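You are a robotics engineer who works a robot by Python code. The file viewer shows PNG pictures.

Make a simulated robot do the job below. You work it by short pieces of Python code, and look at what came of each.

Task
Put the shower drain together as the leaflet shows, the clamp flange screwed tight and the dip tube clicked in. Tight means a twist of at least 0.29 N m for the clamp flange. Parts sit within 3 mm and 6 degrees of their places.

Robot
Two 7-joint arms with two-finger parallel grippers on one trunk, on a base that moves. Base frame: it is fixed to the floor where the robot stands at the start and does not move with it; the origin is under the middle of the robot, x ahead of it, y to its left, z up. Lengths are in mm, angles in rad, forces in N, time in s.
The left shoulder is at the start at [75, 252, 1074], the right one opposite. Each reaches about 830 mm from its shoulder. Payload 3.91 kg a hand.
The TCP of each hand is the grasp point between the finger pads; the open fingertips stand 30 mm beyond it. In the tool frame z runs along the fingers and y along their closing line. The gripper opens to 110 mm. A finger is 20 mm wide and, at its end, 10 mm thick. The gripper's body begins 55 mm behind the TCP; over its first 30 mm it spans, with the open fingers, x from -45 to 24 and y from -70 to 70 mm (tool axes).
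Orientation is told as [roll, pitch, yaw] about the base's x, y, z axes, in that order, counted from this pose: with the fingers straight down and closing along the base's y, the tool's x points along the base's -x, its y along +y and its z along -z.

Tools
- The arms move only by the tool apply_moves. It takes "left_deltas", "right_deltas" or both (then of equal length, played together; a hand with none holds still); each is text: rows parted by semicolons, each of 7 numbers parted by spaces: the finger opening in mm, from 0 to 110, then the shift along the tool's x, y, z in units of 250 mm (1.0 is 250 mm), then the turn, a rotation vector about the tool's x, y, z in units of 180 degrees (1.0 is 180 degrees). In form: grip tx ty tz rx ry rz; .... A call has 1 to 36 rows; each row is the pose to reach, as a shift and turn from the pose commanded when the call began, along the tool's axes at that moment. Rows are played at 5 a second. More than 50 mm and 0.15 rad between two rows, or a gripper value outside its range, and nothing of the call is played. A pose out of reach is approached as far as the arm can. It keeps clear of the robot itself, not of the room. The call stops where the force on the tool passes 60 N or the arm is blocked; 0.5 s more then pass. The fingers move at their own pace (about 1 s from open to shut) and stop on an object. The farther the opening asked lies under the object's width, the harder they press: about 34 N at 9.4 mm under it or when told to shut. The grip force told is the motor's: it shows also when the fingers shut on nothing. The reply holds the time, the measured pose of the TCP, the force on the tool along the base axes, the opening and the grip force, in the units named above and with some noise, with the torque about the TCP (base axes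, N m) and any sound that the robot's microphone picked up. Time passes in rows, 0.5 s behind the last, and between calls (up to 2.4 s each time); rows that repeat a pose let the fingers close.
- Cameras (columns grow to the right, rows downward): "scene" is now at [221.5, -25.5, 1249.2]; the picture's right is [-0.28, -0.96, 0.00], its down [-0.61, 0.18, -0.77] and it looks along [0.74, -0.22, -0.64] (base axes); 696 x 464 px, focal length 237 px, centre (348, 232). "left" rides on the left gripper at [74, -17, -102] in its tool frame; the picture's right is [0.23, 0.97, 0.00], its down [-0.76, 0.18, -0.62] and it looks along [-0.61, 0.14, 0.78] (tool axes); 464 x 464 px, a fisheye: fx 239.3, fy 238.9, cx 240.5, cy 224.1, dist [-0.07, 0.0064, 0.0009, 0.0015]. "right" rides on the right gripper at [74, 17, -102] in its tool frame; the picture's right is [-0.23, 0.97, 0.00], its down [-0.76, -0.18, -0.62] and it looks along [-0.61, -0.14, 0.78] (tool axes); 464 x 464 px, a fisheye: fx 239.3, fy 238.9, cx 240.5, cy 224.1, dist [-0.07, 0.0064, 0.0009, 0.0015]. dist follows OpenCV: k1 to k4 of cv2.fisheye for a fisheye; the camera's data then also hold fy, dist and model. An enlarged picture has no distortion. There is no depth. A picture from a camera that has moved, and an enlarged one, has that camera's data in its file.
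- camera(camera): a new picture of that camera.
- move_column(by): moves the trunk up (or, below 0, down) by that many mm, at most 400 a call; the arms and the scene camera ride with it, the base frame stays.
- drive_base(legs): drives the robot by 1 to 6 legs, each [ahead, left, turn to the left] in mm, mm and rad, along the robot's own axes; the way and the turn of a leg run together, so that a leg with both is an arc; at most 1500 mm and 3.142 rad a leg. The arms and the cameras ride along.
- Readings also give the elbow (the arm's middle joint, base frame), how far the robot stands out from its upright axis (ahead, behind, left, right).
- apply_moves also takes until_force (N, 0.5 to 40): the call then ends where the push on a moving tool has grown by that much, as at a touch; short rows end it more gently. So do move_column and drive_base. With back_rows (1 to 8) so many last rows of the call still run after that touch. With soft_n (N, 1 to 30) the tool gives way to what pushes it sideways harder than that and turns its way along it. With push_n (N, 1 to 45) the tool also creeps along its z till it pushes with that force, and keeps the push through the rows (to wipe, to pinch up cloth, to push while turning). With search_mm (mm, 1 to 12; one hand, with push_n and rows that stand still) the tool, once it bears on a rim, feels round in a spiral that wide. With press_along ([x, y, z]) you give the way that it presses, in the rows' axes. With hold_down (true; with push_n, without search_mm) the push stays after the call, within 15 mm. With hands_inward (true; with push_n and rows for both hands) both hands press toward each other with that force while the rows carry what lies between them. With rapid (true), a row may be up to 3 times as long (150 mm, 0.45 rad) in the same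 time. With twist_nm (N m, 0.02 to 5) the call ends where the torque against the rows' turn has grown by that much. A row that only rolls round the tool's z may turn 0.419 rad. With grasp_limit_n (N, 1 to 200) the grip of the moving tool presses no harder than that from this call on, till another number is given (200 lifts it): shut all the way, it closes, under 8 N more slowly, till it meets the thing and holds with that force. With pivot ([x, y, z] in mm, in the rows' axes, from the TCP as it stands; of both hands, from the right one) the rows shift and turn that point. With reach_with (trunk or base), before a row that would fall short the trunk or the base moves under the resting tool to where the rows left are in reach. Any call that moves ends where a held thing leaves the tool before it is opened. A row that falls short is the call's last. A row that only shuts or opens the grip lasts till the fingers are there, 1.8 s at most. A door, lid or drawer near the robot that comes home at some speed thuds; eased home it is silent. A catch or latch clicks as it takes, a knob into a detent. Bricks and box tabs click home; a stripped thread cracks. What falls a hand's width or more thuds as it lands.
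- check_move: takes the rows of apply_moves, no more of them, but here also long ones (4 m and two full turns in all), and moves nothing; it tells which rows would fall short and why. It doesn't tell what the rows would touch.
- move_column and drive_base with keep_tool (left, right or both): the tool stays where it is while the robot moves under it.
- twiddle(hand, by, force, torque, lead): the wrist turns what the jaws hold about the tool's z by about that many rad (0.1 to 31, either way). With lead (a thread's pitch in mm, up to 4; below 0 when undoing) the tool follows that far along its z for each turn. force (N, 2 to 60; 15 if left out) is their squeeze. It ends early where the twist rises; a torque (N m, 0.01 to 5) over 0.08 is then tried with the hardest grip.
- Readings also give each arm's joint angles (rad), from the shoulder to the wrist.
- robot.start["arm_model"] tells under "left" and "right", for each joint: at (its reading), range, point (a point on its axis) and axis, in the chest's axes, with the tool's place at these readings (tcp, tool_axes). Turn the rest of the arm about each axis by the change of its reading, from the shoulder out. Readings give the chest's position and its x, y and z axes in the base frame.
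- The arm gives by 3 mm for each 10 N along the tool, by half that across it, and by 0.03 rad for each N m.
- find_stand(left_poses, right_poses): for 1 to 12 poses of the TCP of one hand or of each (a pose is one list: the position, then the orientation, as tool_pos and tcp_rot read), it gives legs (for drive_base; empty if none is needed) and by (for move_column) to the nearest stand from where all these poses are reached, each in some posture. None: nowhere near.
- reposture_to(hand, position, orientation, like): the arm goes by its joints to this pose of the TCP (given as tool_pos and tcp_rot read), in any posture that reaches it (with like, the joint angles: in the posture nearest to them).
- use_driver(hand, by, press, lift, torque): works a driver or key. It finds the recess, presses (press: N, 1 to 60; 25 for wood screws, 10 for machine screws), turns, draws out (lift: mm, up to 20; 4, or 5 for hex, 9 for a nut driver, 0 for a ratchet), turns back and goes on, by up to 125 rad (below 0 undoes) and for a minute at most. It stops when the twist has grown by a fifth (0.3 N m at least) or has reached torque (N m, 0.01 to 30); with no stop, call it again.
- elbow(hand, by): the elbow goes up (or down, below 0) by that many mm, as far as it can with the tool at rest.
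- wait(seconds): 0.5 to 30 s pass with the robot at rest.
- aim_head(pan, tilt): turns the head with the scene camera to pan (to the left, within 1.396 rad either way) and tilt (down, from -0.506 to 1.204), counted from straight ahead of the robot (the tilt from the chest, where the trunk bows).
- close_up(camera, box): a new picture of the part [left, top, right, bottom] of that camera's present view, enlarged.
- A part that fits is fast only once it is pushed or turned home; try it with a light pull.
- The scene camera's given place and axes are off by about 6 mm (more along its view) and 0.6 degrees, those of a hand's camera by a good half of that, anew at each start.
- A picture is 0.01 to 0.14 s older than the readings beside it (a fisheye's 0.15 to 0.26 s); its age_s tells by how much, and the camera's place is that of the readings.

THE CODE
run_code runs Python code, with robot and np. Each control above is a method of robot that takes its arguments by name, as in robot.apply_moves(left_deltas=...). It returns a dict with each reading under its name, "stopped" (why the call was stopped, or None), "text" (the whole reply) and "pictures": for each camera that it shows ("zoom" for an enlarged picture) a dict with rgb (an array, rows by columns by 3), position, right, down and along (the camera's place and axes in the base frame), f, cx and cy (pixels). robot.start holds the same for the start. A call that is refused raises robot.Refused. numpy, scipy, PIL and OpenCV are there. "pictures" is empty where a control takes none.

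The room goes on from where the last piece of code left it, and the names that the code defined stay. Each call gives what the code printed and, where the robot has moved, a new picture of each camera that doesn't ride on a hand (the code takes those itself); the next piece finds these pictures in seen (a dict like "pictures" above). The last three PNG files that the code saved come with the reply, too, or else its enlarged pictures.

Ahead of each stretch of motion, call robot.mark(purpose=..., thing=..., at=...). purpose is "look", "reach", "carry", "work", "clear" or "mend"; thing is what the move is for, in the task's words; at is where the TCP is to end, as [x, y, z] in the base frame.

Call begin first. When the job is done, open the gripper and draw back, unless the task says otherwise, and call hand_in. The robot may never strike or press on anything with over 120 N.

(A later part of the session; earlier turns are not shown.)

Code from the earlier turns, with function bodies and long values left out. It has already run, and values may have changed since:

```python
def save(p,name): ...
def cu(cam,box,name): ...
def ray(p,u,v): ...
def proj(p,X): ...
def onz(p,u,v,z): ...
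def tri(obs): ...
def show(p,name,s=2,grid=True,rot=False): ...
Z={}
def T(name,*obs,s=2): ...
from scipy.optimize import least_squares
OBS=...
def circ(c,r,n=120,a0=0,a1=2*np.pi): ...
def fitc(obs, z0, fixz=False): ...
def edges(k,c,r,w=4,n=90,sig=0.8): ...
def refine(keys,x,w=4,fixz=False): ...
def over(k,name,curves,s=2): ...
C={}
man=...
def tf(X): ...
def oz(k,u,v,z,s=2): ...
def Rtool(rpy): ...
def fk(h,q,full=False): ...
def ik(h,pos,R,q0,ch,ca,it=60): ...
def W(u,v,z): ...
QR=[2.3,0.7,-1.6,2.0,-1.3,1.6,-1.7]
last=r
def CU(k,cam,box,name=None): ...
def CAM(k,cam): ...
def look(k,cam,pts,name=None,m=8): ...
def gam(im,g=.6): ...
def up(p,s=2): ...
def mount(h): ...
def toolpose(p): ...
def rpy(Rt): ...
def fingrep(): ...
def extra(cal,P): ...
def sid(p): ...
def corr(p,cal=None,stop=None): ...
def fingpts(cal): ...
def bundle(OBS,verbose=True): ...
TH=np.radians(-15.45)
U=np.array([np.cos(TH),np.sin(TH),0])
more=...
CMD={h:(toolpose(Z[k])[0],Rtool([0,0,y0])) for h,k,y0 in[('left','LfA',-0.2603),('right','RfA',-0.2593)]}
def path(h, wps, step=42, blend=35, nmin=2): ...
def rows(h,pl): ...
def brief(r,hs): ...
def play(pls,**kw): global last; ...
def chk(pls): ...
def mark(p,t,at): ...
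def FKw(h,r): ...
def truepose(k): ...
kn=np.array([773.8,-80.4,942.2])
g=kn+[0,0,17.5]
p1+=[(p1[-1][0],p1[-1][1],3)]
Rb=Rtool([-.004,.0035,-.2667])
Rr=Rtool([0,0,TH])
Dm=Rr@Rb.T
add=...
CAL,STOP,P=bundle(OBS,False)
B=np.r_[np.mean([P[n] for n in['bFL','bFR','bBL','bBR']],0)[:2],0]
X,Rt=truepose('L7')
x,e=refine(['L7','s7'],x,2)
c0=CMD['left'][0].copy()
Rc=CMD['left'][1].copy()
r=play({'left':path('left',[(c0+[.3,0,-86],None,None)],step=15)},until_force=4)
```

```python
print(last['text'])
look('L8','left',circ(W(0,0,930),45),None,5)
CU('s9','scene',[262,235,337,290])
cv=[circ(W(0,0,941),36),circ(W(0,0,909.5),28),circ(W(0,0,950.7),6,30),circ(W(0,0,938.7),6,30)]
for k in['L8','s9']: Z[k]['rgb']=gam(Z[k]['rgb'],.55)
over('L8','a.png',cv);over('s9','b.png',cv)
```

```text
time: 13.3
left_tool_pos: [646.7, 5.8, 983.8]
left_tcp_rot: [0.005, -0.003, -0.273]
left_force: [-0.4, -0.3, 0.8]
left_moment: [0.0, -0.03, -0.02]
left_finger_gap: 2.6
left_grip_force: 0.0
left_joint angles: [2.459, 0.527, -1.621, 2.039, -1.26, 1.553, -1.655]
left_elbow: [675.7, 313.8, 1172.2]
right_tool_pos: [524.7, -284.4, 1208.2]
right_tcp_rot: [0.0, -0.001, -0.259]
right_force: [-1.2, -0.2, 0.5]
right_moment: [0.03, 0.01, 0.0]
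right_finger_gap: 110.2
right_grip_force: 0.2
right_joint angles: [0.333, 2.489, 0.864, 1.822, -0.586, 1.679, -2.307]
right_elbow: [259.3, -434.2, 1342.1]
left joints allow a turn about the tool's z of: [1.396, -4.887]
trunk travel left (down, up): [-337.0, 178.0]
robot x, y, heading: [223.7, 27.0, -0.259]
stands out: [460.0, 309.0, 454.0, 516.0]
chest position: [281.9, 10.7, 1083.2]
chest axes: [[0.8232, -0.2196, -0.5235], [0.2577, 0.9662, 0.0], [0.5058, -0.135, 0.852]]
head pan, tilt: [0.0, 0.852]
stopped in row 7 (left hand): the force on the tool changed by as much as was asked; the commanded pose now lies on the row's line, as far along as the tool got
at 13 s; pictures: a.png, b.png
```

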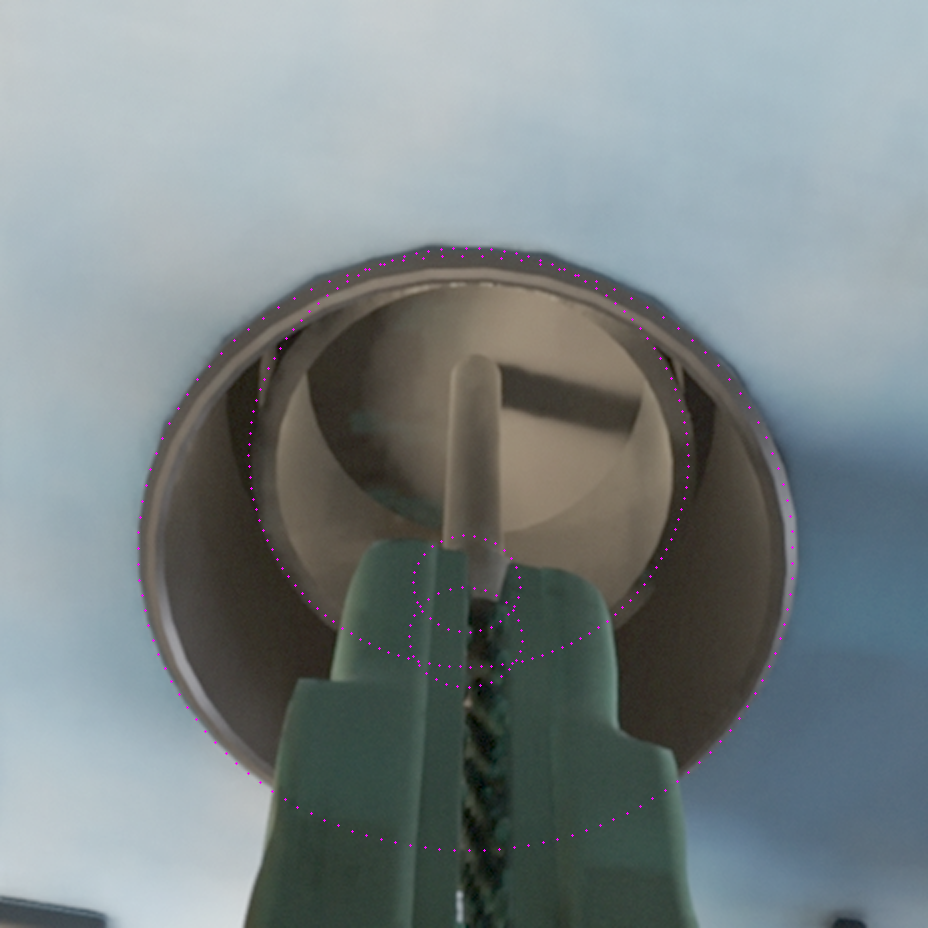

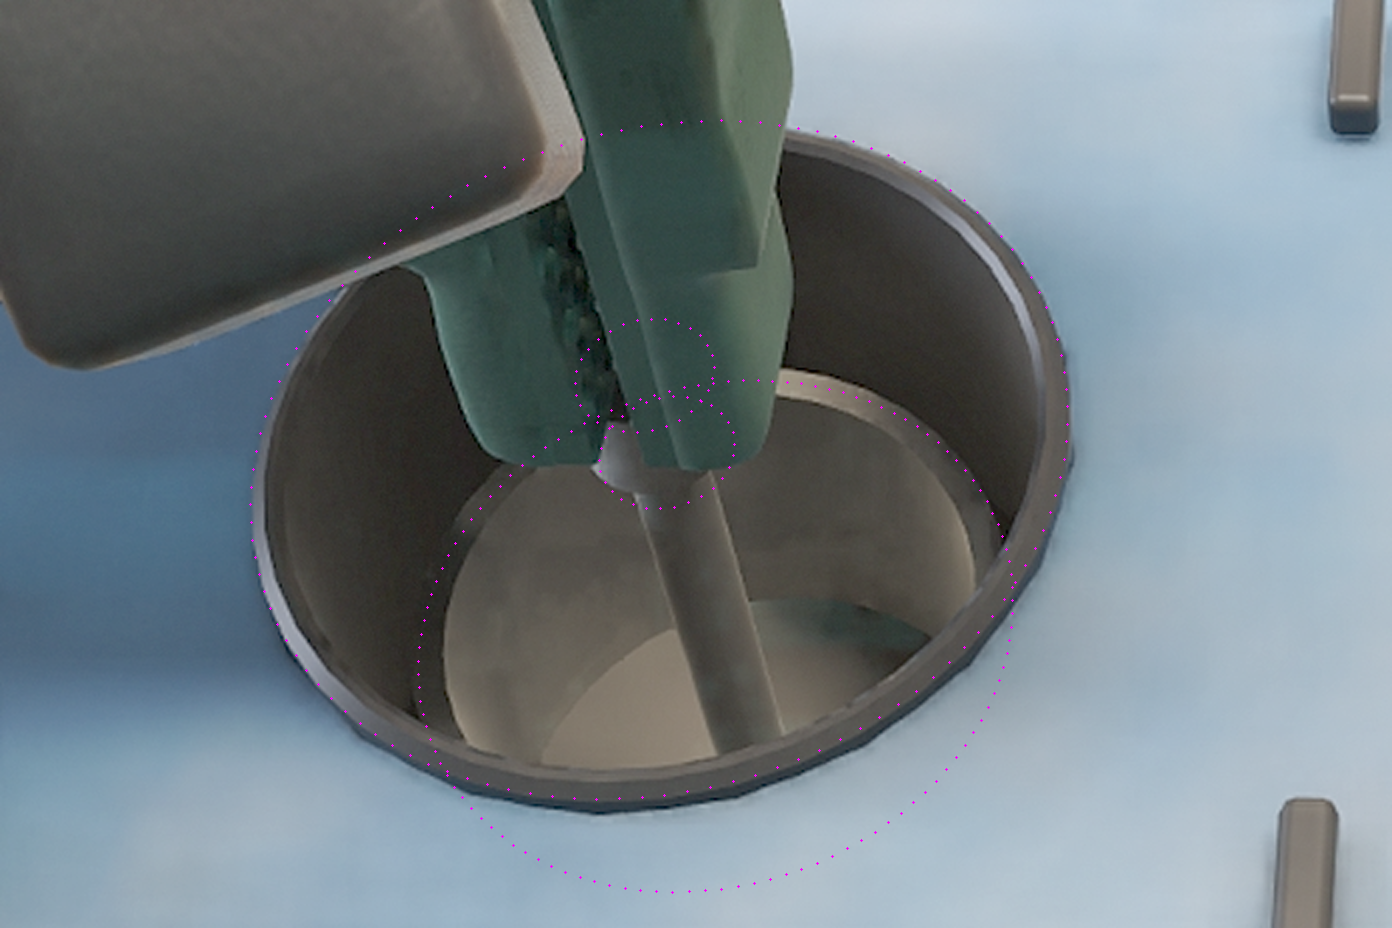

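```python
CMD['left']=(np.array([648.1,5.9,983.3]),Rc)
for n in['collar','disc','ringO','tube','strainer']:
    o,z=man[n];x,e=fitc(o,z);C[n],e2=refine([k for k,_ in o]+more[n],x,2.5);print(n,C[n],e2)
fl=C['collar'][:3].copy()
mark('clear','trap cup',fl+[0,0,60])
pl={'left':path('left',[(CMD['left'][0]+[0,0,35],None,20),(np.r_[fl[:2],1015],TH+.5,82),(fl+[0,0,55],TH+.5,82)])}
chk(pl)
r=play(pl)
rg=C['ringO'][:3].copy()
pre=rg+[0,0,190]-U*25
ch=np.array([281.1,10.6,1083.8]);ca=np.array(r['chest axes']).T
q,e,er,el=ik('right',pre,Rtool([0,0,TH]),QR,ch,ca);print(q.round(2).tolist(),e)
q0=np.array(r['right_joint angles'])
for t in np.linspace(0,1,9):
    X,RR,ax,pt=fk('right',q0+(q-q0)*t,True);print(tf(ch+ca@X),(ca@RR)[:,2],tf(ch+ca@pt[3]))
CU('s10','scene',[262,235,337,290]);Z['s10']['rgb']=gam(Z['s10']['rgb'],.6);over('s10','a.png',cv)
```

```text
collar [649.8 196.3 893.4  29.6] 0.14068218978354782
disc [649.7 196.3 877.4  51.1] 0.1847932789273497
ringO [ 745.1 -211.9  879.1   50.1] 0.21684990481959499
tube [ 576.2 -134.1  945.    29. ] 0.11135361415659593
strainer [ 575.3 -430.5  883.5   23.5] 0.18969084502971448
every row is in reach
t 15.4 stopped: None
left [647.5, 197.6, 946.6] [0.0, 0.006, 0.232] F [0.2, 0.1, 0.3] M [-0.01, 0.0, 0.0] gap 81.4 0.1 q [2.442, 1.18, -1.684, 2.367, -1.351, 1.611, -1.466] | cmd [649.8 196.3 948.4]
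  > left joints allow a turn about the tool's z of: [1.571, -4.538]
[2.52, 0.38, -1.59, 1.43, -1.22, 1.74, -2.06] 2.2198064686752604e-13
[ -41.6 -315.2 1209.1] [-0.  0. -1.] [-255.3 -529.8 1340.7]
[ -39.6 -439.2 1228.5] [ 0.2  0.1 -1. ] [-320.3 -600.9 1289.5]
[ -42.4 -532.5 1196.2] [ 0.3  0.3 -0.9] [-349.  -651.7 1209.1]
[ -21.2 -568.6 1133. ] [ 0.4  0.5 -0.8] [-331.4 -676.9 1123.4]
[  26.7 -539.3 1074.4] [ 0.3  0.6 -0.7] [-272.3 -674.2 1058.7]
[  79.7 -457.4 1044.5] [ 0.2  0.7 -0.7] [-189.8 -644.3 1034.1]
[ 114.  -351.  1042.4] [ 0.   0.6 -0.8] [-109.1 -590.9 1055.9]
[ 124.5 -252.4 1053. ] [-0.1  0.4 -0.9] [ -54.  -520.  1116.1]
[ 125.8 -185.6 1069.1] [-0.  0. -1.] [ -39.4 -438.5 1195.8]
at 15 s; pictures: scene, a.png
```

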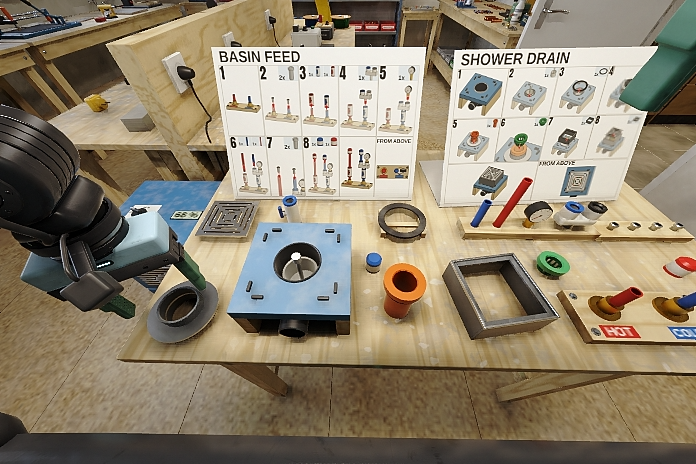

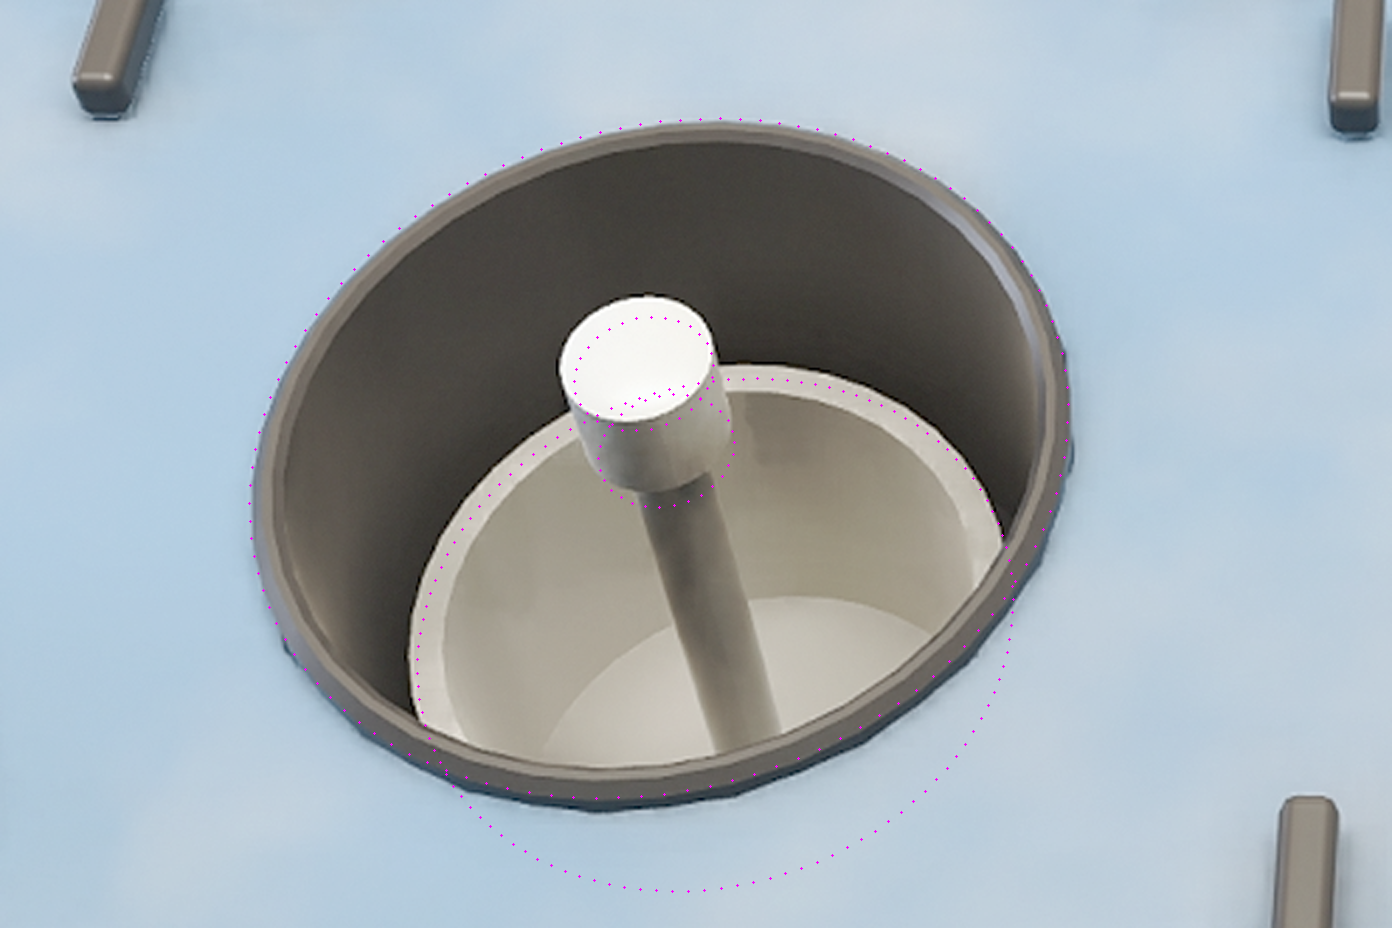

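```python
for pre in [W(70,-215,1150),W(40,-230,1160)]:
  q,e,er,el=ik('right',pre,Rtool([0,0,TH]),QR,ch,ca);print(q.round(2).tolist(),e)
  a0=np.array(last['right_tool_pos']);dd=(pre-a0)/np.linalg.norm(pre-a0)
  for t in np.linspace(0,1,9):
    X,RR,ax,pt=fk('right',q0+(q-q0)*t,True);Xw=ch+ca@X;Rw=ca@RR
    s_=np.clip((Xw-a0)@dd,0,np.linalg.norm(pre-a0))
    print(tf(Xw),'low',round(min((Xw+Rw@[0,s*65,30])[2] for s in(1,-1))),'off',round(np.linalg.norm(Xw-a0-s_*dd)))
pl={'right':path('right',[(rg+[0,0,120],TH,110),(rg+[0,0,26],TH,110),(rg+[0,0,120],TH,110),(W(0,0,1000),TH,110),(W(0,0,968),TH,110)],step=45)}
chk(pl)
```

```text
[2.66, 0.47, -1.51, 1.53, -1.08, 1.88, -1.98] 6.355287432313019e-14
[ -41.6 -315.2 1209.1] low 1179 off 1
[ -49.3 -432.9 1233.6] low 1191 off 122
[ -60.4 -520.1 1210.9] low 1156 off 207
[ -46.9 -555.6 1161.3] low 1099 off 246
[  -6.7 -533.4 1117.6] low 1053 off 240
[  39.8 -464.1 1101.2] low 1037 off 202
[  69.6 -370.6 1110.3] low 1050 off 138
[  75.9 -280.3 1129.6] low 1079 off 62
[  69.9 -215.  1150. ] low 1120 off 0
[2.68, 0.54, -1.47, 1.64, -1.04, 1.9, -1.92] 8.526512829121202e-14
[ -41.6 -315.2 1209.1] low 1179 off 1
[ -53.1 -428.4 1233. ] low 1191 off 117
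[ -67.4 -511.3 1212.9] low 1159 off 199
[ -58.5 -545.5 1167.9] low 1106 off 235
[ -24.2 -526.3 1128.5] low 1064 off 227
[  16.8 -463.5 1114.2] low 1050 off 186
[  43.1 -377.5 1123.5] low 1063 off 128
[  47.7 -292.8 1141.9] low 1092 off 59
[  39.9 -230.  1160. ] low 1130 off 0
right hand would fall short: row 6, 7, 8, 9, 10, 11, 12, 13, 14, 15, 16, 17, 18, 19 (row 6: joint 2 at its end (1 is at the shoulder); short by 44.0 mm and 0.0 rad; another posture of the arm reaches the last pose; with reach_with the robot looks for a place from which the rows are in reach)
at 15 s; pictures: scene
```

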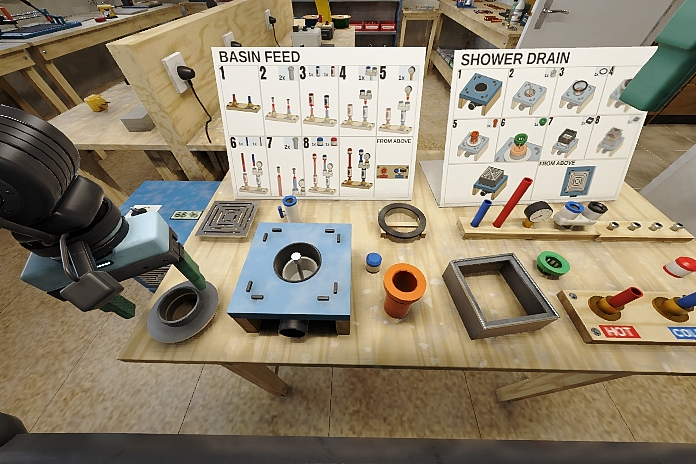

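```python
mark('reach','seal ring',rg+[0,0,26])
r=robot.reposture_to(hand='right',position=pre.tolist(),orientation=[0,0,float(TH)],like=q.tolist());last=r
CMD['right']=(pre.copy(),Rtool([0,0,TH]));brief(r,['right']);print(r['chest position'])
if not r['stopped'] and r['right_joint angles'][1]<1.2:
    pl={'right':path('right',[(rg+[0,0,130],TH,110),(rg+[0,0,52],TH,110)])}
    chk(pl);r=play(pl)
    look('R8','right',circ(rg,66),None,4);over('R8','a.png',[circ(rg,50)])
    print(toolpose(Z['R8'])[0],rpy(toolpose(Z['R8'])[1]).round(4).tolist())
```

```text
Traceback (most recent call last):
  File "code31", line 3, in <module>
    r=robot.reposture_to(hand='right',position=pre.tolist(),orientation=[0,0,float(TH)],like=q.tolist());last=r
Refused: it found no way there; nothing moved
at 15 s; pictures: scene
```

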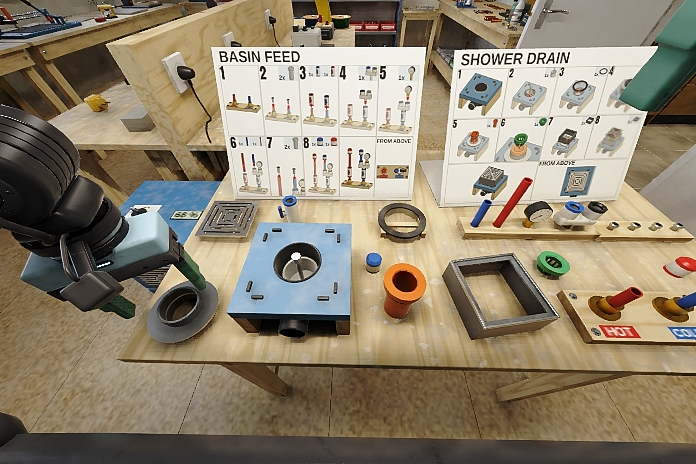

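```python
def evalp(pre):
    q,e,er,el=ik('right',pre,Rtool([0,0,TH]),QR,ch,ca)
    Ln=np.linalg.norm(pre-a0);dd=(pre-a0)/Ln;off=0;zm=1e9;low=1e9
    for t in np.linspace(0,1,17):
        X,RR=fk('right',q0+(q-q0)*t);Xw=ch+ca@X;Rw=ca@RR
        s_=np.clip((Xw-a0)@dd,0,Ln);off=max(off,np.linalg.norm(Xw-a0-s_*dd));zm=min(zm,Xw[2]);low=min(low,*[(Xw+Rw@[0,s*65,30])[2] for s in(1,-1)])
    return q,e,off,min(pre[2],a0[2])-zm,low
out=[]
for u in(-60,-20,20,60,100):
  for v in(-220,-260,-300,-340,-380):
    for z in(1060,1110,1160):
        q,e,off,sink,low=evalp(W(u,v,z))
        if e<1 and off<190 and sink<45:
            out.append((round(np.linalg.norm(W(u,v,z)-a0)+np.linalg.norm(W(u,v,z)-rg-[0,0,130])),u,v,z,round(off),round(sink),round(low),q.round(2).tolist()))
for o in sorted(out)[:20]: print(o)
```

```text
code12:26: RuntimeWarning: divide by zero encountered in scalar divide
  dq*=min(1,.25/np.abs(dq).max())
(383, -60, -340, 1110, 183, 9, 1048, [2.58, 0.98, -1.3, 2.15, -0.96, 1.94, -1.81])
(398, -20, -380, 1110, 178, 17, 1040, [2.58, 1.04, -1.37, 2.02, -1.07, 1.98, -2.02])
(418, -60, -340, 1060, 185, 0, 1015, [2.49, 1.03, -1.34, 2.26, -1.06, 1.86, -1.81])
(424, -60, -380, 1110, 156, 11, 1048, [2.57, 1.09, -1.29, 2.15, -0.98, 2.0, -1.92])
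(428, -20, -380, 1060, 185, 4, 1009, [2.48, 1.1, -1.39, 2.13, -1.15, 1.89, -2.02])
(455, -60, -380, 1060, 166, 1, 1015, [2.46, 1.15, -1.31, 2.25, -1.08, 1.91, -1.93])
at 15 s; pictures: none, as the robot has not moved
```

```python
pre=W(-55,-340,1110);q=evalp(pre)[0]
mark('reach','seal ring',rg+[0,0,26])
r=robot.reposture_to(hand='right',position=pre.tolist(),orientation=[0,0,float(TH)],like=q.tolist());last=r
CMD['right']=(pre.copy(),Rtool([0,0,TH]));brief(r,['right']);print(r['chest position'])
if not r['stopped'] and r['right_joint angles'][1]<1.3:
    pl={'right':path('right',[(rg+[0,0,150]-U*20,TH,110),(rg+[0,0,90],TH,110),(rg+[0,0,52],TH,110)])}
    chk(pl);r=play(pl)
    look('R8','right',circ(rg,66),None,4);over('R8','a.png',[circ(rg,50)])
    print(toolpose(Z['R8'])[0],rpy(toolpose(Z['R8'])[1]).round(4).tolist())
```

```text
t 20.7 stopped: None
right [505.3, -306.0, 1109.8] [0.001, -0.002, -0.269] F [0.8, -0.7, -0.8] M [0.01, 0.03, -0.04] gap 110.2 0.0 q [2.58, 0.979, -1.306, 2.138, -0.974, 1.944, -1.824] | cmd [ 505.6 -305.8 1110. ]
[282.1, 10.8, 1083.2]
every row is in reach
t 23.4 stopped: None
right [745.6, -212.2, 930.5] [0.003, 0.0, -0.269] F [-0.5, 0.6, 0.5] M [0.04, -0.02, 0.0] gap 110.2 0.1 q [2.26, 0.394, -1.634, 1.47, -1.44, 1.573, -2.061] | cmd [ 745.1 -211.9  931.1]
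  > right joints allow a turn about the tool's z of: [5.411, -0.873]
[ 744.  -212.3  931.3] [0.0019, 0.0019, -0.2679]
at 23 s; pictures: scene, a.png
```

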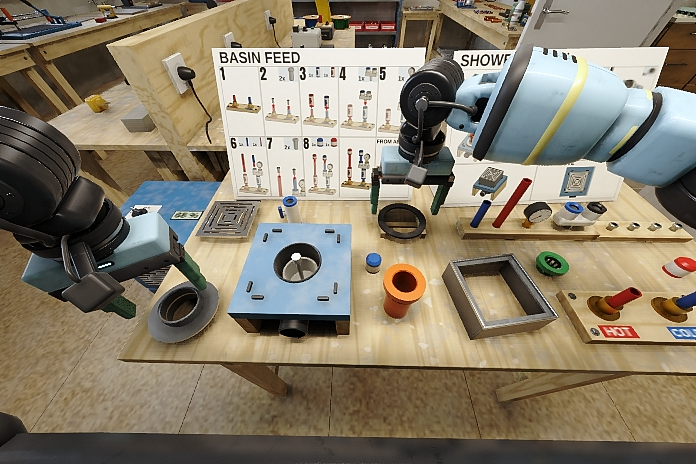

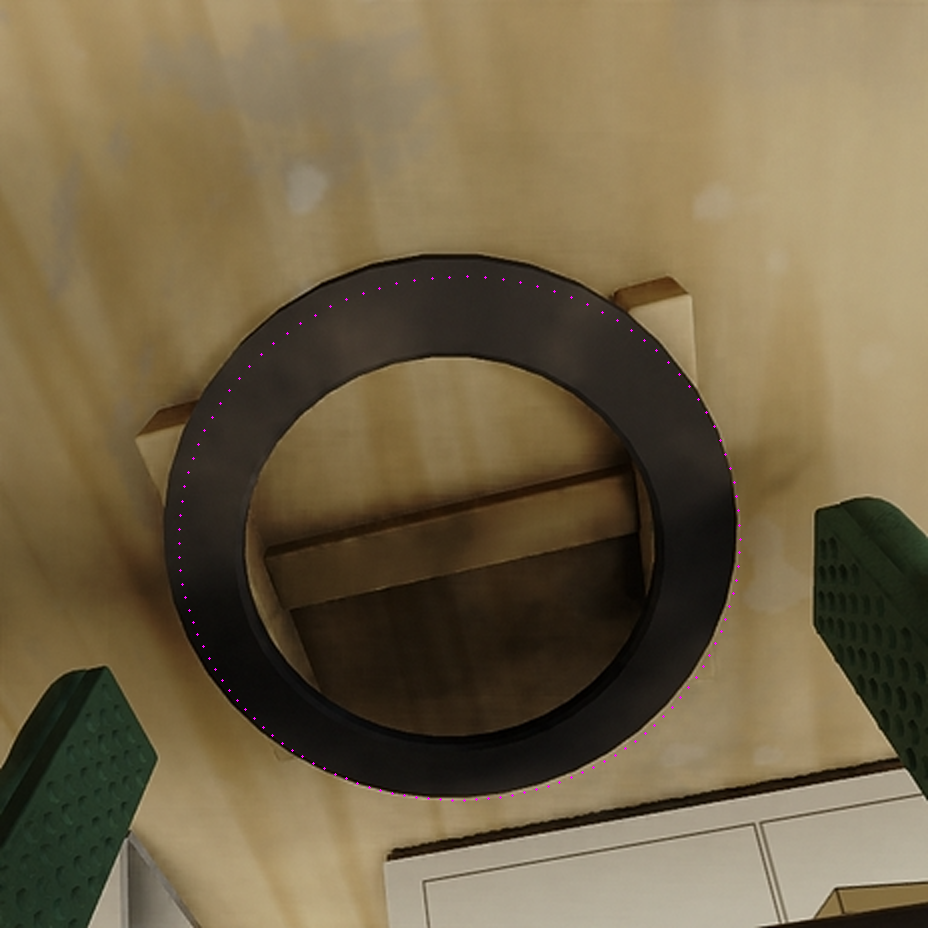

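```python
CU('s11','scene',[355,185,455,250]);X,Rt=toolpose(Z['R8'])
def tips(X,Rt,g): return np.array([X+Rt@[x,s*(g/2+1.3),30] for s in(1,-1) for x in np.linspace(-9.8,9.8,6)])
over('s11','a.png',[tips(X,Rt,110.2),circ(rg,50)])
look('R9','right',[P['bBR'],P['bBL'],W(0,0,950),P['t_s3']],None,4);over('R9','b.png',[np.array(list(P.values()))])
look('R10','right',[P['fBR'],P['fBL'],P['t_s2'],P['t_fBL']],None,8);over('R10','c.png',[np.array(list(P.values()))])
```

```text
at 23 s; pictures: a.png, b.png, c.png
```

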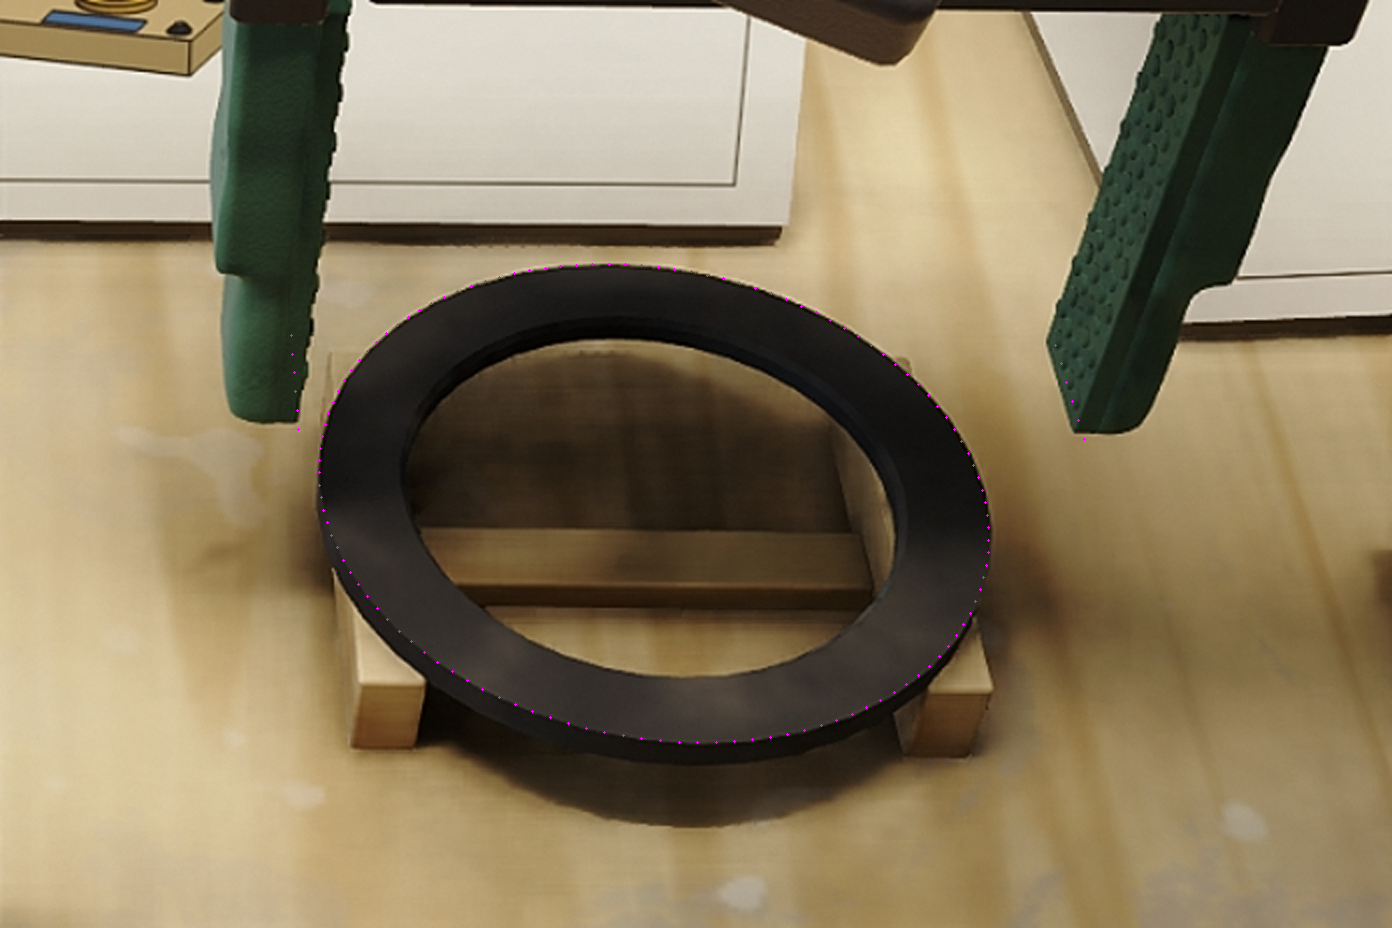

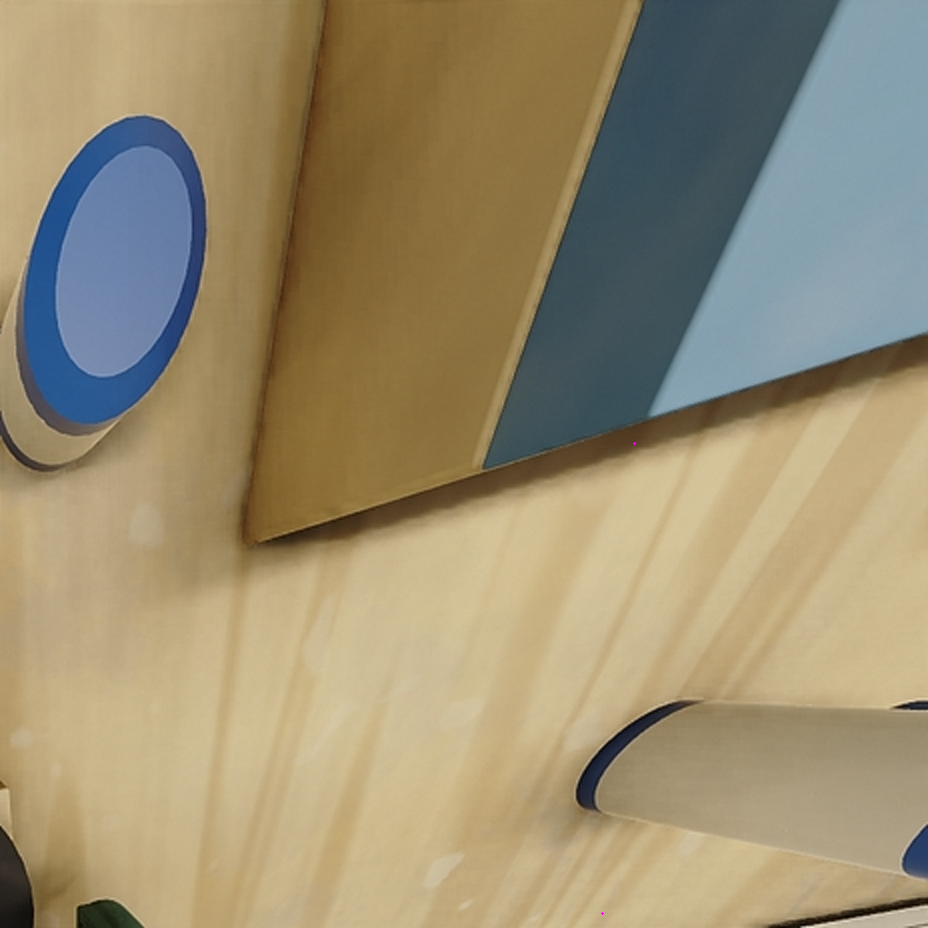

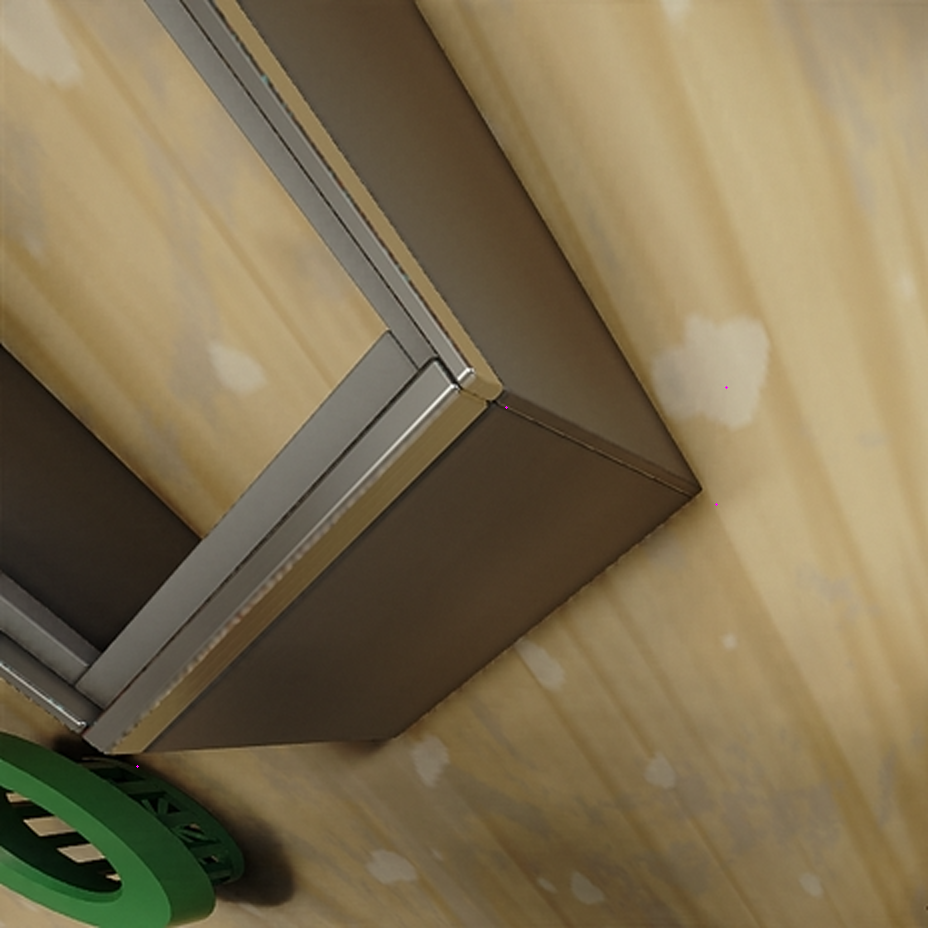

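```python
add={'bBR':[('R9',648,418)],'fBL':[('R10',471,374)],'fBR':[('R10',104,755)],'t_fBL':[('R10',702,489)]}
for n in add: OBS[n]+=add[n]
OBS['st1']=[('R8',692,294),('s11',357,684),('cup',761,571),('ring2',757,633)]
OBS['st2']=[('R8',135,438),('s11',993,692),('cup',1232,568),('ring2',1246,637)]
OBS['t_s5']=[('R8',306,188),('s11',1245,823)]
OBS['t_s6']=[('R8',712,203),('s11',303,794)]
TIPS=[('hand1','L5',496,524,1,1,39.4),('hand1','L5',779,526,1,-1,39.4),('s11','R8',297,422,1,1,110.2),('s11','R8',1074,434,1,-1,110.2),('s11','R8',1046,343,-1,-1,110.2)]
def bundle(OBS,verbose=True,sp_=1.0,ff=1e-4):
    global FS
    names=list(OBS)
    X0=np.array([tri([(corr(Z[k]),u/2-.25,v/2-.25) for k,u,v in OBS[n]])[0] for n in names])
    cams=['scene','left','right'];sc=np.array([1,1,1,.001,.001,.001])
    keys=sorted({k for n in names for k,_,_ in OBS[n]});stops=sorted({sid(Z[k]) for k in keys});ns=18+6*len(stops)
    byk={k:([i for i,n in enumerate(names) for o in OBS[n] if o[0]==k],np.array([[o[1]/2-.25,o[2]/2-.25] for n in names for o in OBS[n] if o[0]==k])) for k in keys}
    def unpack(x):
        return {c:x[6*i:6*i+6]*sc for i,c in enumerate(cams)},{s:x[18+6*i:24+6*i]*sc for i,s in enumerate(stops)},x[ns:].reshape(-1,3)
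    groups=[[i for i,n in enumerate(names) if n[:2] in pre.split()] for pre in['bF bB','gF gB','fF fB','t_']]
    def res(x,det=False):
        cal,sp,PP=unpack(x); r=[]
        for k in keys:
            e=proj(corr(Z[k],cal,sp),PP[byk[k][0]])-byk[k][1];r+=list(e.ravel()/(1.5 if k in('R9','R10') else .7))
            if det:
                for i,ee in zip(byk[k][0],e):
                    if np.abs(ee).max()>1.5: print('  res',names[i],k,ee)
        for c in cams: r+=list(cal[c]/((1 if c=='scene' else .6)*np.array([6,6,9,.0105,.0105,.0105])))
        for s in stops: r+=list(sp[s]/np.array([sp_,sp_,sp_,.0013,.0013,.0013]))
        for g in groups: r+=list((PP[g,2]-PP[g,2].mean())/0.3)
        F=fingpts(cal);m=F.mean(0);r+=list((F-m).ravel()/.2)+[(m[0]-9.8)/.3,(m[1]-56)/.7]
        for ks,kh,u,v,sx,sy,gp in TIPS:
            p=Z[kh];X,Rt=toolpose(corr(p,{p['cam']:np.zeros(6)},sp))
            e=proj(corr(Z[ks],cal,sp),X+Rt@[sx*m[0],sy*(gp/2+m[1]-55.1),30])[0]-[u/2-.25,v/2-.25];r+=list(e/.7)
            if det and np.abs(e).max()>1.5: print('  tip',ks,e)
        return np.array(r)
    x0=np.r_[np.concatenate([CAL[c]/sc for c in cams]),np.zeros(ns-18),X0.ravel()]
    s=least_squares(res,x0,loss='soft_l1',f_scale=2)
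    cal,sp,PP=unpack(s.x);res(s.x,True)
    sd=np.sqrt(np.diag(np.linalg.inv(s.jac.T@s.jac)))
    if verbose:
        print('cost',s.cost,'fing',fingpts(cal).mean(0))
        for i,c in enumerate(cams): print(c,s.x[6*i:6*i+6],sd[6*i:6*i+6])
        for i,c in enumerate(stops): print(' ',c[0],c[1],s.x[18+6*i:24+6*i])
        for i,n in enumerate(names):
            if n[0] in'bgfk' or n=='t_s3': print(n,PP[i],sd[ns+3*i:ns+3+3*i])
    return cal,sp,dict(zip(names,PP))
CAL,STOP,P=bundle(OBS)
X,Rt=truepose('R8');print(X,rpy(Rt).round(4).tolist())
x,e=refine(['R8','s11','cup','ring2'],fitc([('R8',[(164,530),(738,520),(450,259),(450,798)]),('s11',[(318,470),(610,264),(991,530),(700,743)])],880)[0],3);print(x,e)
```

```text
res gFL L4 [ 1.5 -0.8]
  res t_s5 R8 [-2.6  2.4]
  res t_s5 s11 [-246.9   30.3]
cost 860.5092836308188 fing [ 9.8 56. ]
scene [-11.8  -0.3  -4.1  -6.7 -11.   -8.5] [0.9 0.9 1.  1.9 1.8 1.3]
left [ 3.2  0.8  1.4  2.  -3.5  4. ] [0.3 0.3 0.4 2.  1.8 1.2]
right [ -0.2  -1.6   7.   -3.  -10.3   4.2] [0.3 0.3 0.4 2.1 1.8 1.2]
  left 416.5 [-0.4  0.2 -0.7  0.2 -0.9  0.7]
  left 570.9 [ 0.2 -0.3 -0.6 -0.   0.3 -0.2]
  left 644.3 [ 0.6 -0.2 -0.6  0.6  1.4 -0.4]
  left 699.5 [-0.6 -0.6 -0.5 -0.2 -0.8 -0.5]
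  right 296.2 [ 0.   0.2  0.4 -0.  -0.2 -0.4]
  right 457.8 [ 0.1  0.1  0.6  0.  -0.5  1.1]
  right 677.4 [ 0.8  0.3  1.5 -0.   0.7  0.8]
  scene 221.5 [-0.1 -0.  -0.3  0.1  0.  -0.1]
  scene 435.3 [-0.2  0.2  0.   0.2  0.1 -0.2]
  scene 435.5 [-0.  -0.   0.1  0.1  0.  -0. ]
  scene 435.5 [ 0.1 -0.2  0.1 -0.5 -0.2  0.4]
  scene 435.7 [-0.   0.  -0.  -0.  -0.  -0.2]
bFL [593.6 105.3 937.7] [0.6 0.6 0.7]
bFR [550.8 -48.9 937.7] [0.5 0.5 0.7]
bBL [747.4  63.  937.8] [0.7 0.6 0.7]
bBR [704.8 -91.3 937.8] [0.6 0.5 0.7]
knob [773.8 -80.6 941.3] [0.7 0.5 0.7]
gFL [806.1 203.6 877.3] [0.9 0.9 0.9]
gFR [778.6 104.6 877.6] [0.8 0.7 0.9]
gBL [904.4 176.1 877.4] [1.2 1.  0.9]
gBR [877.3  77.4 877.6] [1.1 0.8 0.9]
fFL [ 499.6 -223.9  909.3] [0.6 0.6 0.8]
fFR [ 486.7 -335.2  909.3] [0.6 0.7 0.8]
fBL [ 609.6 -236.7  909.3] [0.6 0.6 0.7]
fBR [ 597.2 -347.6  909.3] [0.7 0.7 0.8]
t_s3 [614.  -95.7 859.1] [0.6 0.5 0.8]
bolt1 [ 514.9 -412.8  879.5] [0.7 0.9 1. ]
[ 745.5 -212.1  930.4] [0.0029, 0.0016, -0.268]
[ 744.2 -211.6  879.3   49.9] 0.16550563305801136
at 23 s; pictures: none, as the robot has not moved
```

```python
OBS['t_s5']=[('R8',306,188),('s11',743,892)]
CAL,STOP,P=bundle(OBS)
B=np.r_[np.mean([P[n] for n in['bFL','bFR','bBL','bBR']],0)[:2],0];print('B',B)
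X,Rt=truepose('R8');print(X,rpy(Rt).round(4).tolist())
x,e=refine(['R8','s11','cup','ring2'],x,3);print(x,e)
for z in(879,880,881): print(refine(['R8'],np.r_[x[:2],z,50],3,True),refine(['s11'],np.r_[x[:2],z,50],3,True))
print(fitc([('s11',[(700,765),(560,742),(850,740)]),('cup',[(995,612),(850,586),(1130,588)])],875))
over('R8','a.png',[circ(x[:3],x[3])])
over('s11','b.png',[circ(x[:3],x[3]),circ(x[:3]-[0,0,4],x[3]),tips(X,Rt,109.4)])
```

```text
res t_s4 L1 [1.5 0.8]
  res gFL L4 [ 1.5 -0.8]
cost 61.038871129805095 fing [ 9.8 55.9]
scene [-11.8  -0.2  -3.8  -6.3 -11.   -8.7] [0.9 0.9 1.  1.9 1.8 1.3]
left [ 3.2  0.7  1.5  1.5 -3.6  4. ] [0.3 0.3 0.4 2.  1.8 1.2]
right [ -0.2  -1.8   7.1  -3.7 -10.4   4.5] [0.3 0.3 0.4 2.1 1.8 1.2]
  left 416.5 [-0.4  0.1 -0.7  0.2 -0.9  0.7]
  left 570.9 [ 0.2 -0.3 -0.6 -0.   0.3 -0.2]
  left 644.3 [ 0.6 -0.2 -0.7  0.5  1.4 -0.4]
  left 699.5 [-0.6 -0.5 -0.4 -0.3 -0.8 -0.4]
  right 296.2 [-0.   0.1  0.3  0.1 -0.2 -0.6]
  right 457.8 [ 0.   0.   0.5  0.  -0.4  1. ]
  right 677.4 [ 0.9  0.5  1.4 -0.2  0.6  1. ]
  scene 221.5 [-0.2  0.2 -0.5  0.2  0.1  0.2]
  scene 435.3 [ 0.   0.   0.3  0.  -0.  -0.8]
  scene 435.5 [-0.1 -0.1  0.2  0.1  0.  -0. ]
  scene 435.5 [ 0.1 -0.1 -0.  -0.4 -0.2  0.6]
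  scene 435.7 [-0.1 -0.  -0.   0.  -0.1 -0.2]
bFL [593.8 105.3 937.5] [0.6 0.6 0.7]
bFR [551.  -48.9 937.5] [0.5 0.5 0.7]
bBL [747.7  63.  937.6] [0.7 0.6 0.7]
bBR [705.  -91.3 937.7] [0.6 0.5 0.7]
knob [774.  -80.7 941.3] [0.7 0.5 0.7]
gFL [806.4 203.6 877.2] [0.9 0.9 0.9]
gFR [778.8 104.6 877.4] [0.8 0.7 0.9]
gBL [904.8 176.2 877.2] [1.2 1.  0.9]
gBR [877.6  77.3 877.4] [1.1 0.8 0.9]
fFL [ 499.7 -223.9  909.1] [0.6 0.6 0.8]
fFR [ 486.9 -335.2  909.2] [0.6 0.7 0.8]
fBL [ 609.7 -236.8  909.1] [0.6 0.6 0.7]
fBR [ 597.3 -347.7  909.1] [0.7 0.7 0.8]
t_s3 [614.3 -95.8 858.7] [0.6 0.5 0.8]
bolt1 [ 515.1 -412.9  879.2] [0.7 0.9 1. ]
B [649.4   7.    0. ]
[ 745.6 -212.1  930.5] [0.0029, 0.0015, -0.2682]
[ 744.4 -211.7  879.2   50. ] 0.17723075895670196
(array([ 744.4, -212.1,  879. ,   50.2]), np.float64(0.08021089860777436)) (array([ 744.8, -211.9,  879. ,   50. ]), np.float64(0.06536949470971505))
(array([ 744. , -211.9,  880. ,   49.8]), np.float64(0.07594305544592767)) (array([ 743.9, -211.4,  880. ,   49.8]), np.float64(0.06484509273777372))
(array([ 743.6, -211.6,  881. ,   49.5]), np.float64(0.07471486049308039)) (array([ 743.1, -210.8,  881. ,   49.7]), np.float64(0.06702537095652464))
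(array([ 745.6, -211.7,  874.9,   51.4]), np.float64(0.30841388106417156))
at 23 s; pictures: a.png, b.png
```

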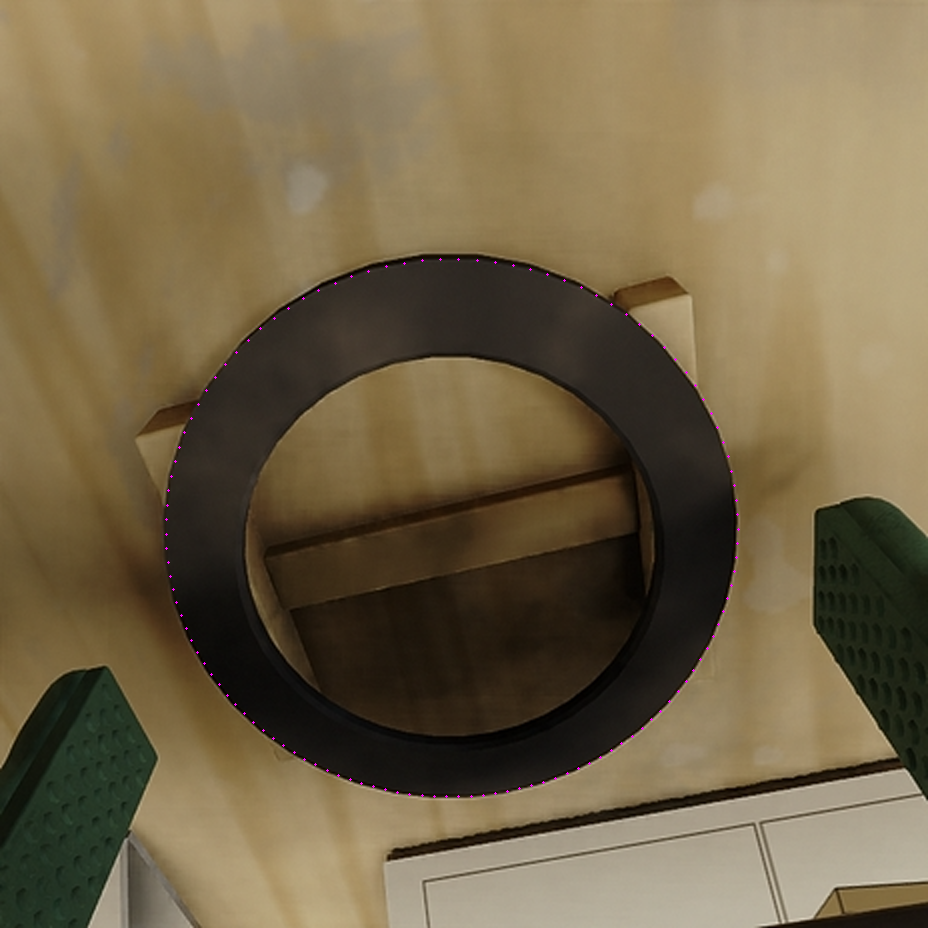

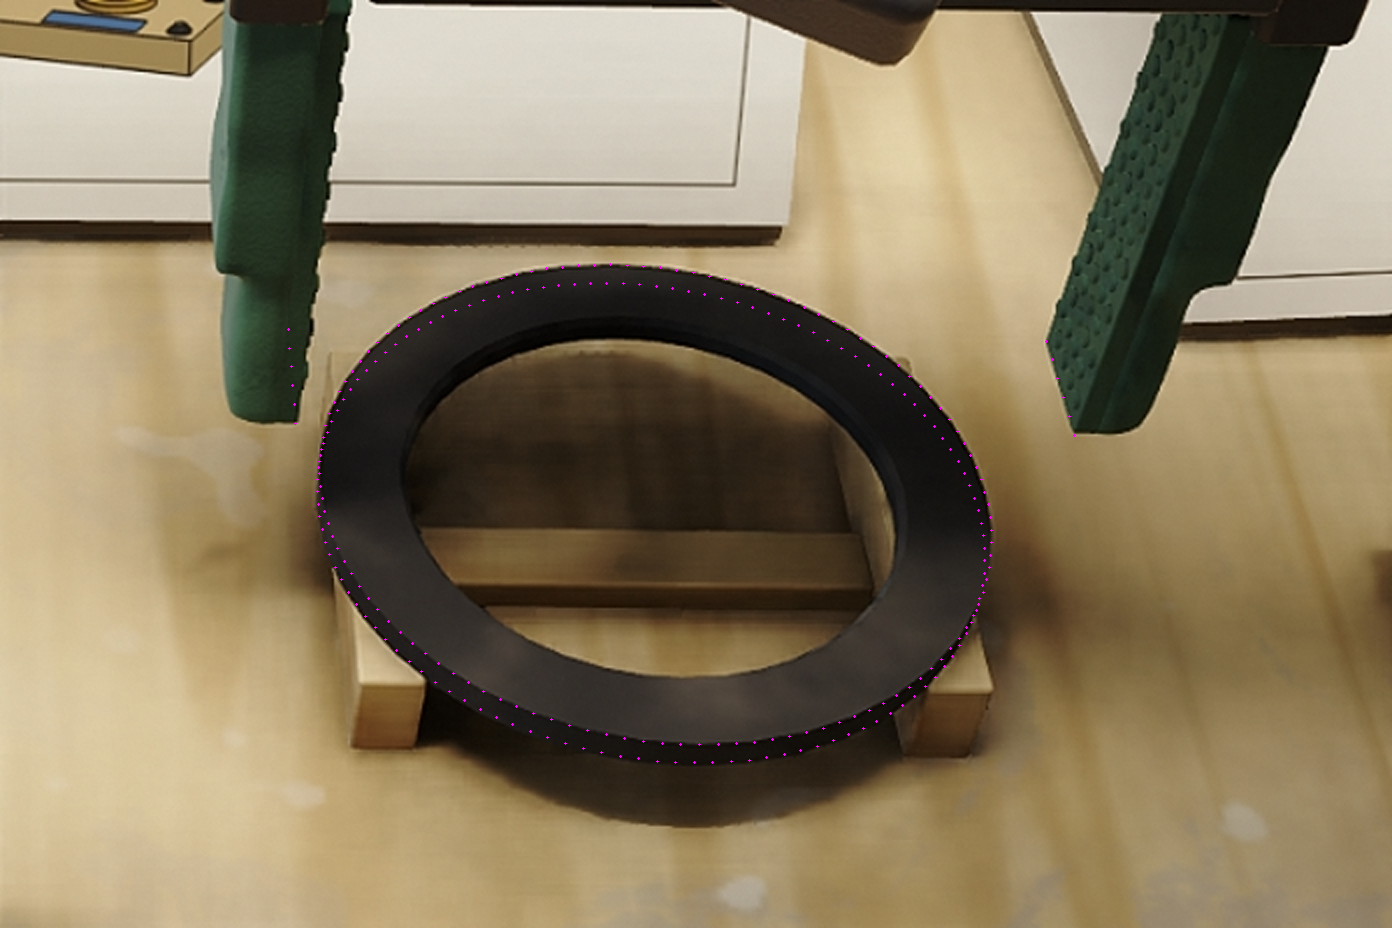

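```python
OFF={'right':CMD['right'][0]-X}
g=np.array([744.3,-211.9,903.2])+OFF['right']
mark('reach','seal ring',g)
p1=path('right',[(g,None,110)],step=22)
p1+=[(p1[-1][0],p1[-1][1],110),(p1[-1][0],p1[-1][1],95)]
r=play({'right':p1})
if 96<r['right_finger_gap']<102 and not r['stopped']:
    mark('carry','seal ring',W(0,0,968))
    r=play({'right':path('right',[(np.r_[g[:2],1002],None,None),(W(0,0,1002)+OFF['right'],None,None),(W(0,0,979)+OFF['right'],None,None)],blend=25,step=36)})
    look('R11','right',[P[n] for n in['bFL','bFR','bBL','bBR']],None,5)
    CU('s12','scene',[225,195,365,320])
    X,Rt=toolpose(Z['R11'])
    cv=[circ(W(0,0,940.3),36),circ(X-[0,0,23.8],50)]
    over('R11','a.png',cv);over('s12','b.png',cv)
```

```text
t 24.7 stopped: None
right [743.9, -212.6, 904.1] [0.003, 0.0, -0.269] F [1.3, -0.1, 0.6] M [0.0, -0.01, -0.01] gap 99.2 14.6 q [2.218, 0.4, -1.653, 1.491, -1.477, 1.534, -2.047] | cmd [ 743.8 -211.7  903.8]
  > left_mean force: [-0.14, 0.03, -0.11]
  > right_mean force: [0.17, -0.25, -0.01]
  > right joints allow a turn about the tool's z of: [5.061, -0.873]
t 27.5 stopped: None
right [647.7, 8.7, 980.0] [0.003, 0.0, -0.269] F [-0.1, -0.3, -0.3] M [-0.02, 0.0, -0.02] gap 99.2 14.1 q [2.386, -0.019, -1.557, 1.585, -1.304, 1.574, -1.527] | cmd [648.9   7.3 979.6]
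  > right joints allow a turn about the tool's z of: [4.363, -1.396]
at 28 s; pictures: scene, a.png, b.png
```

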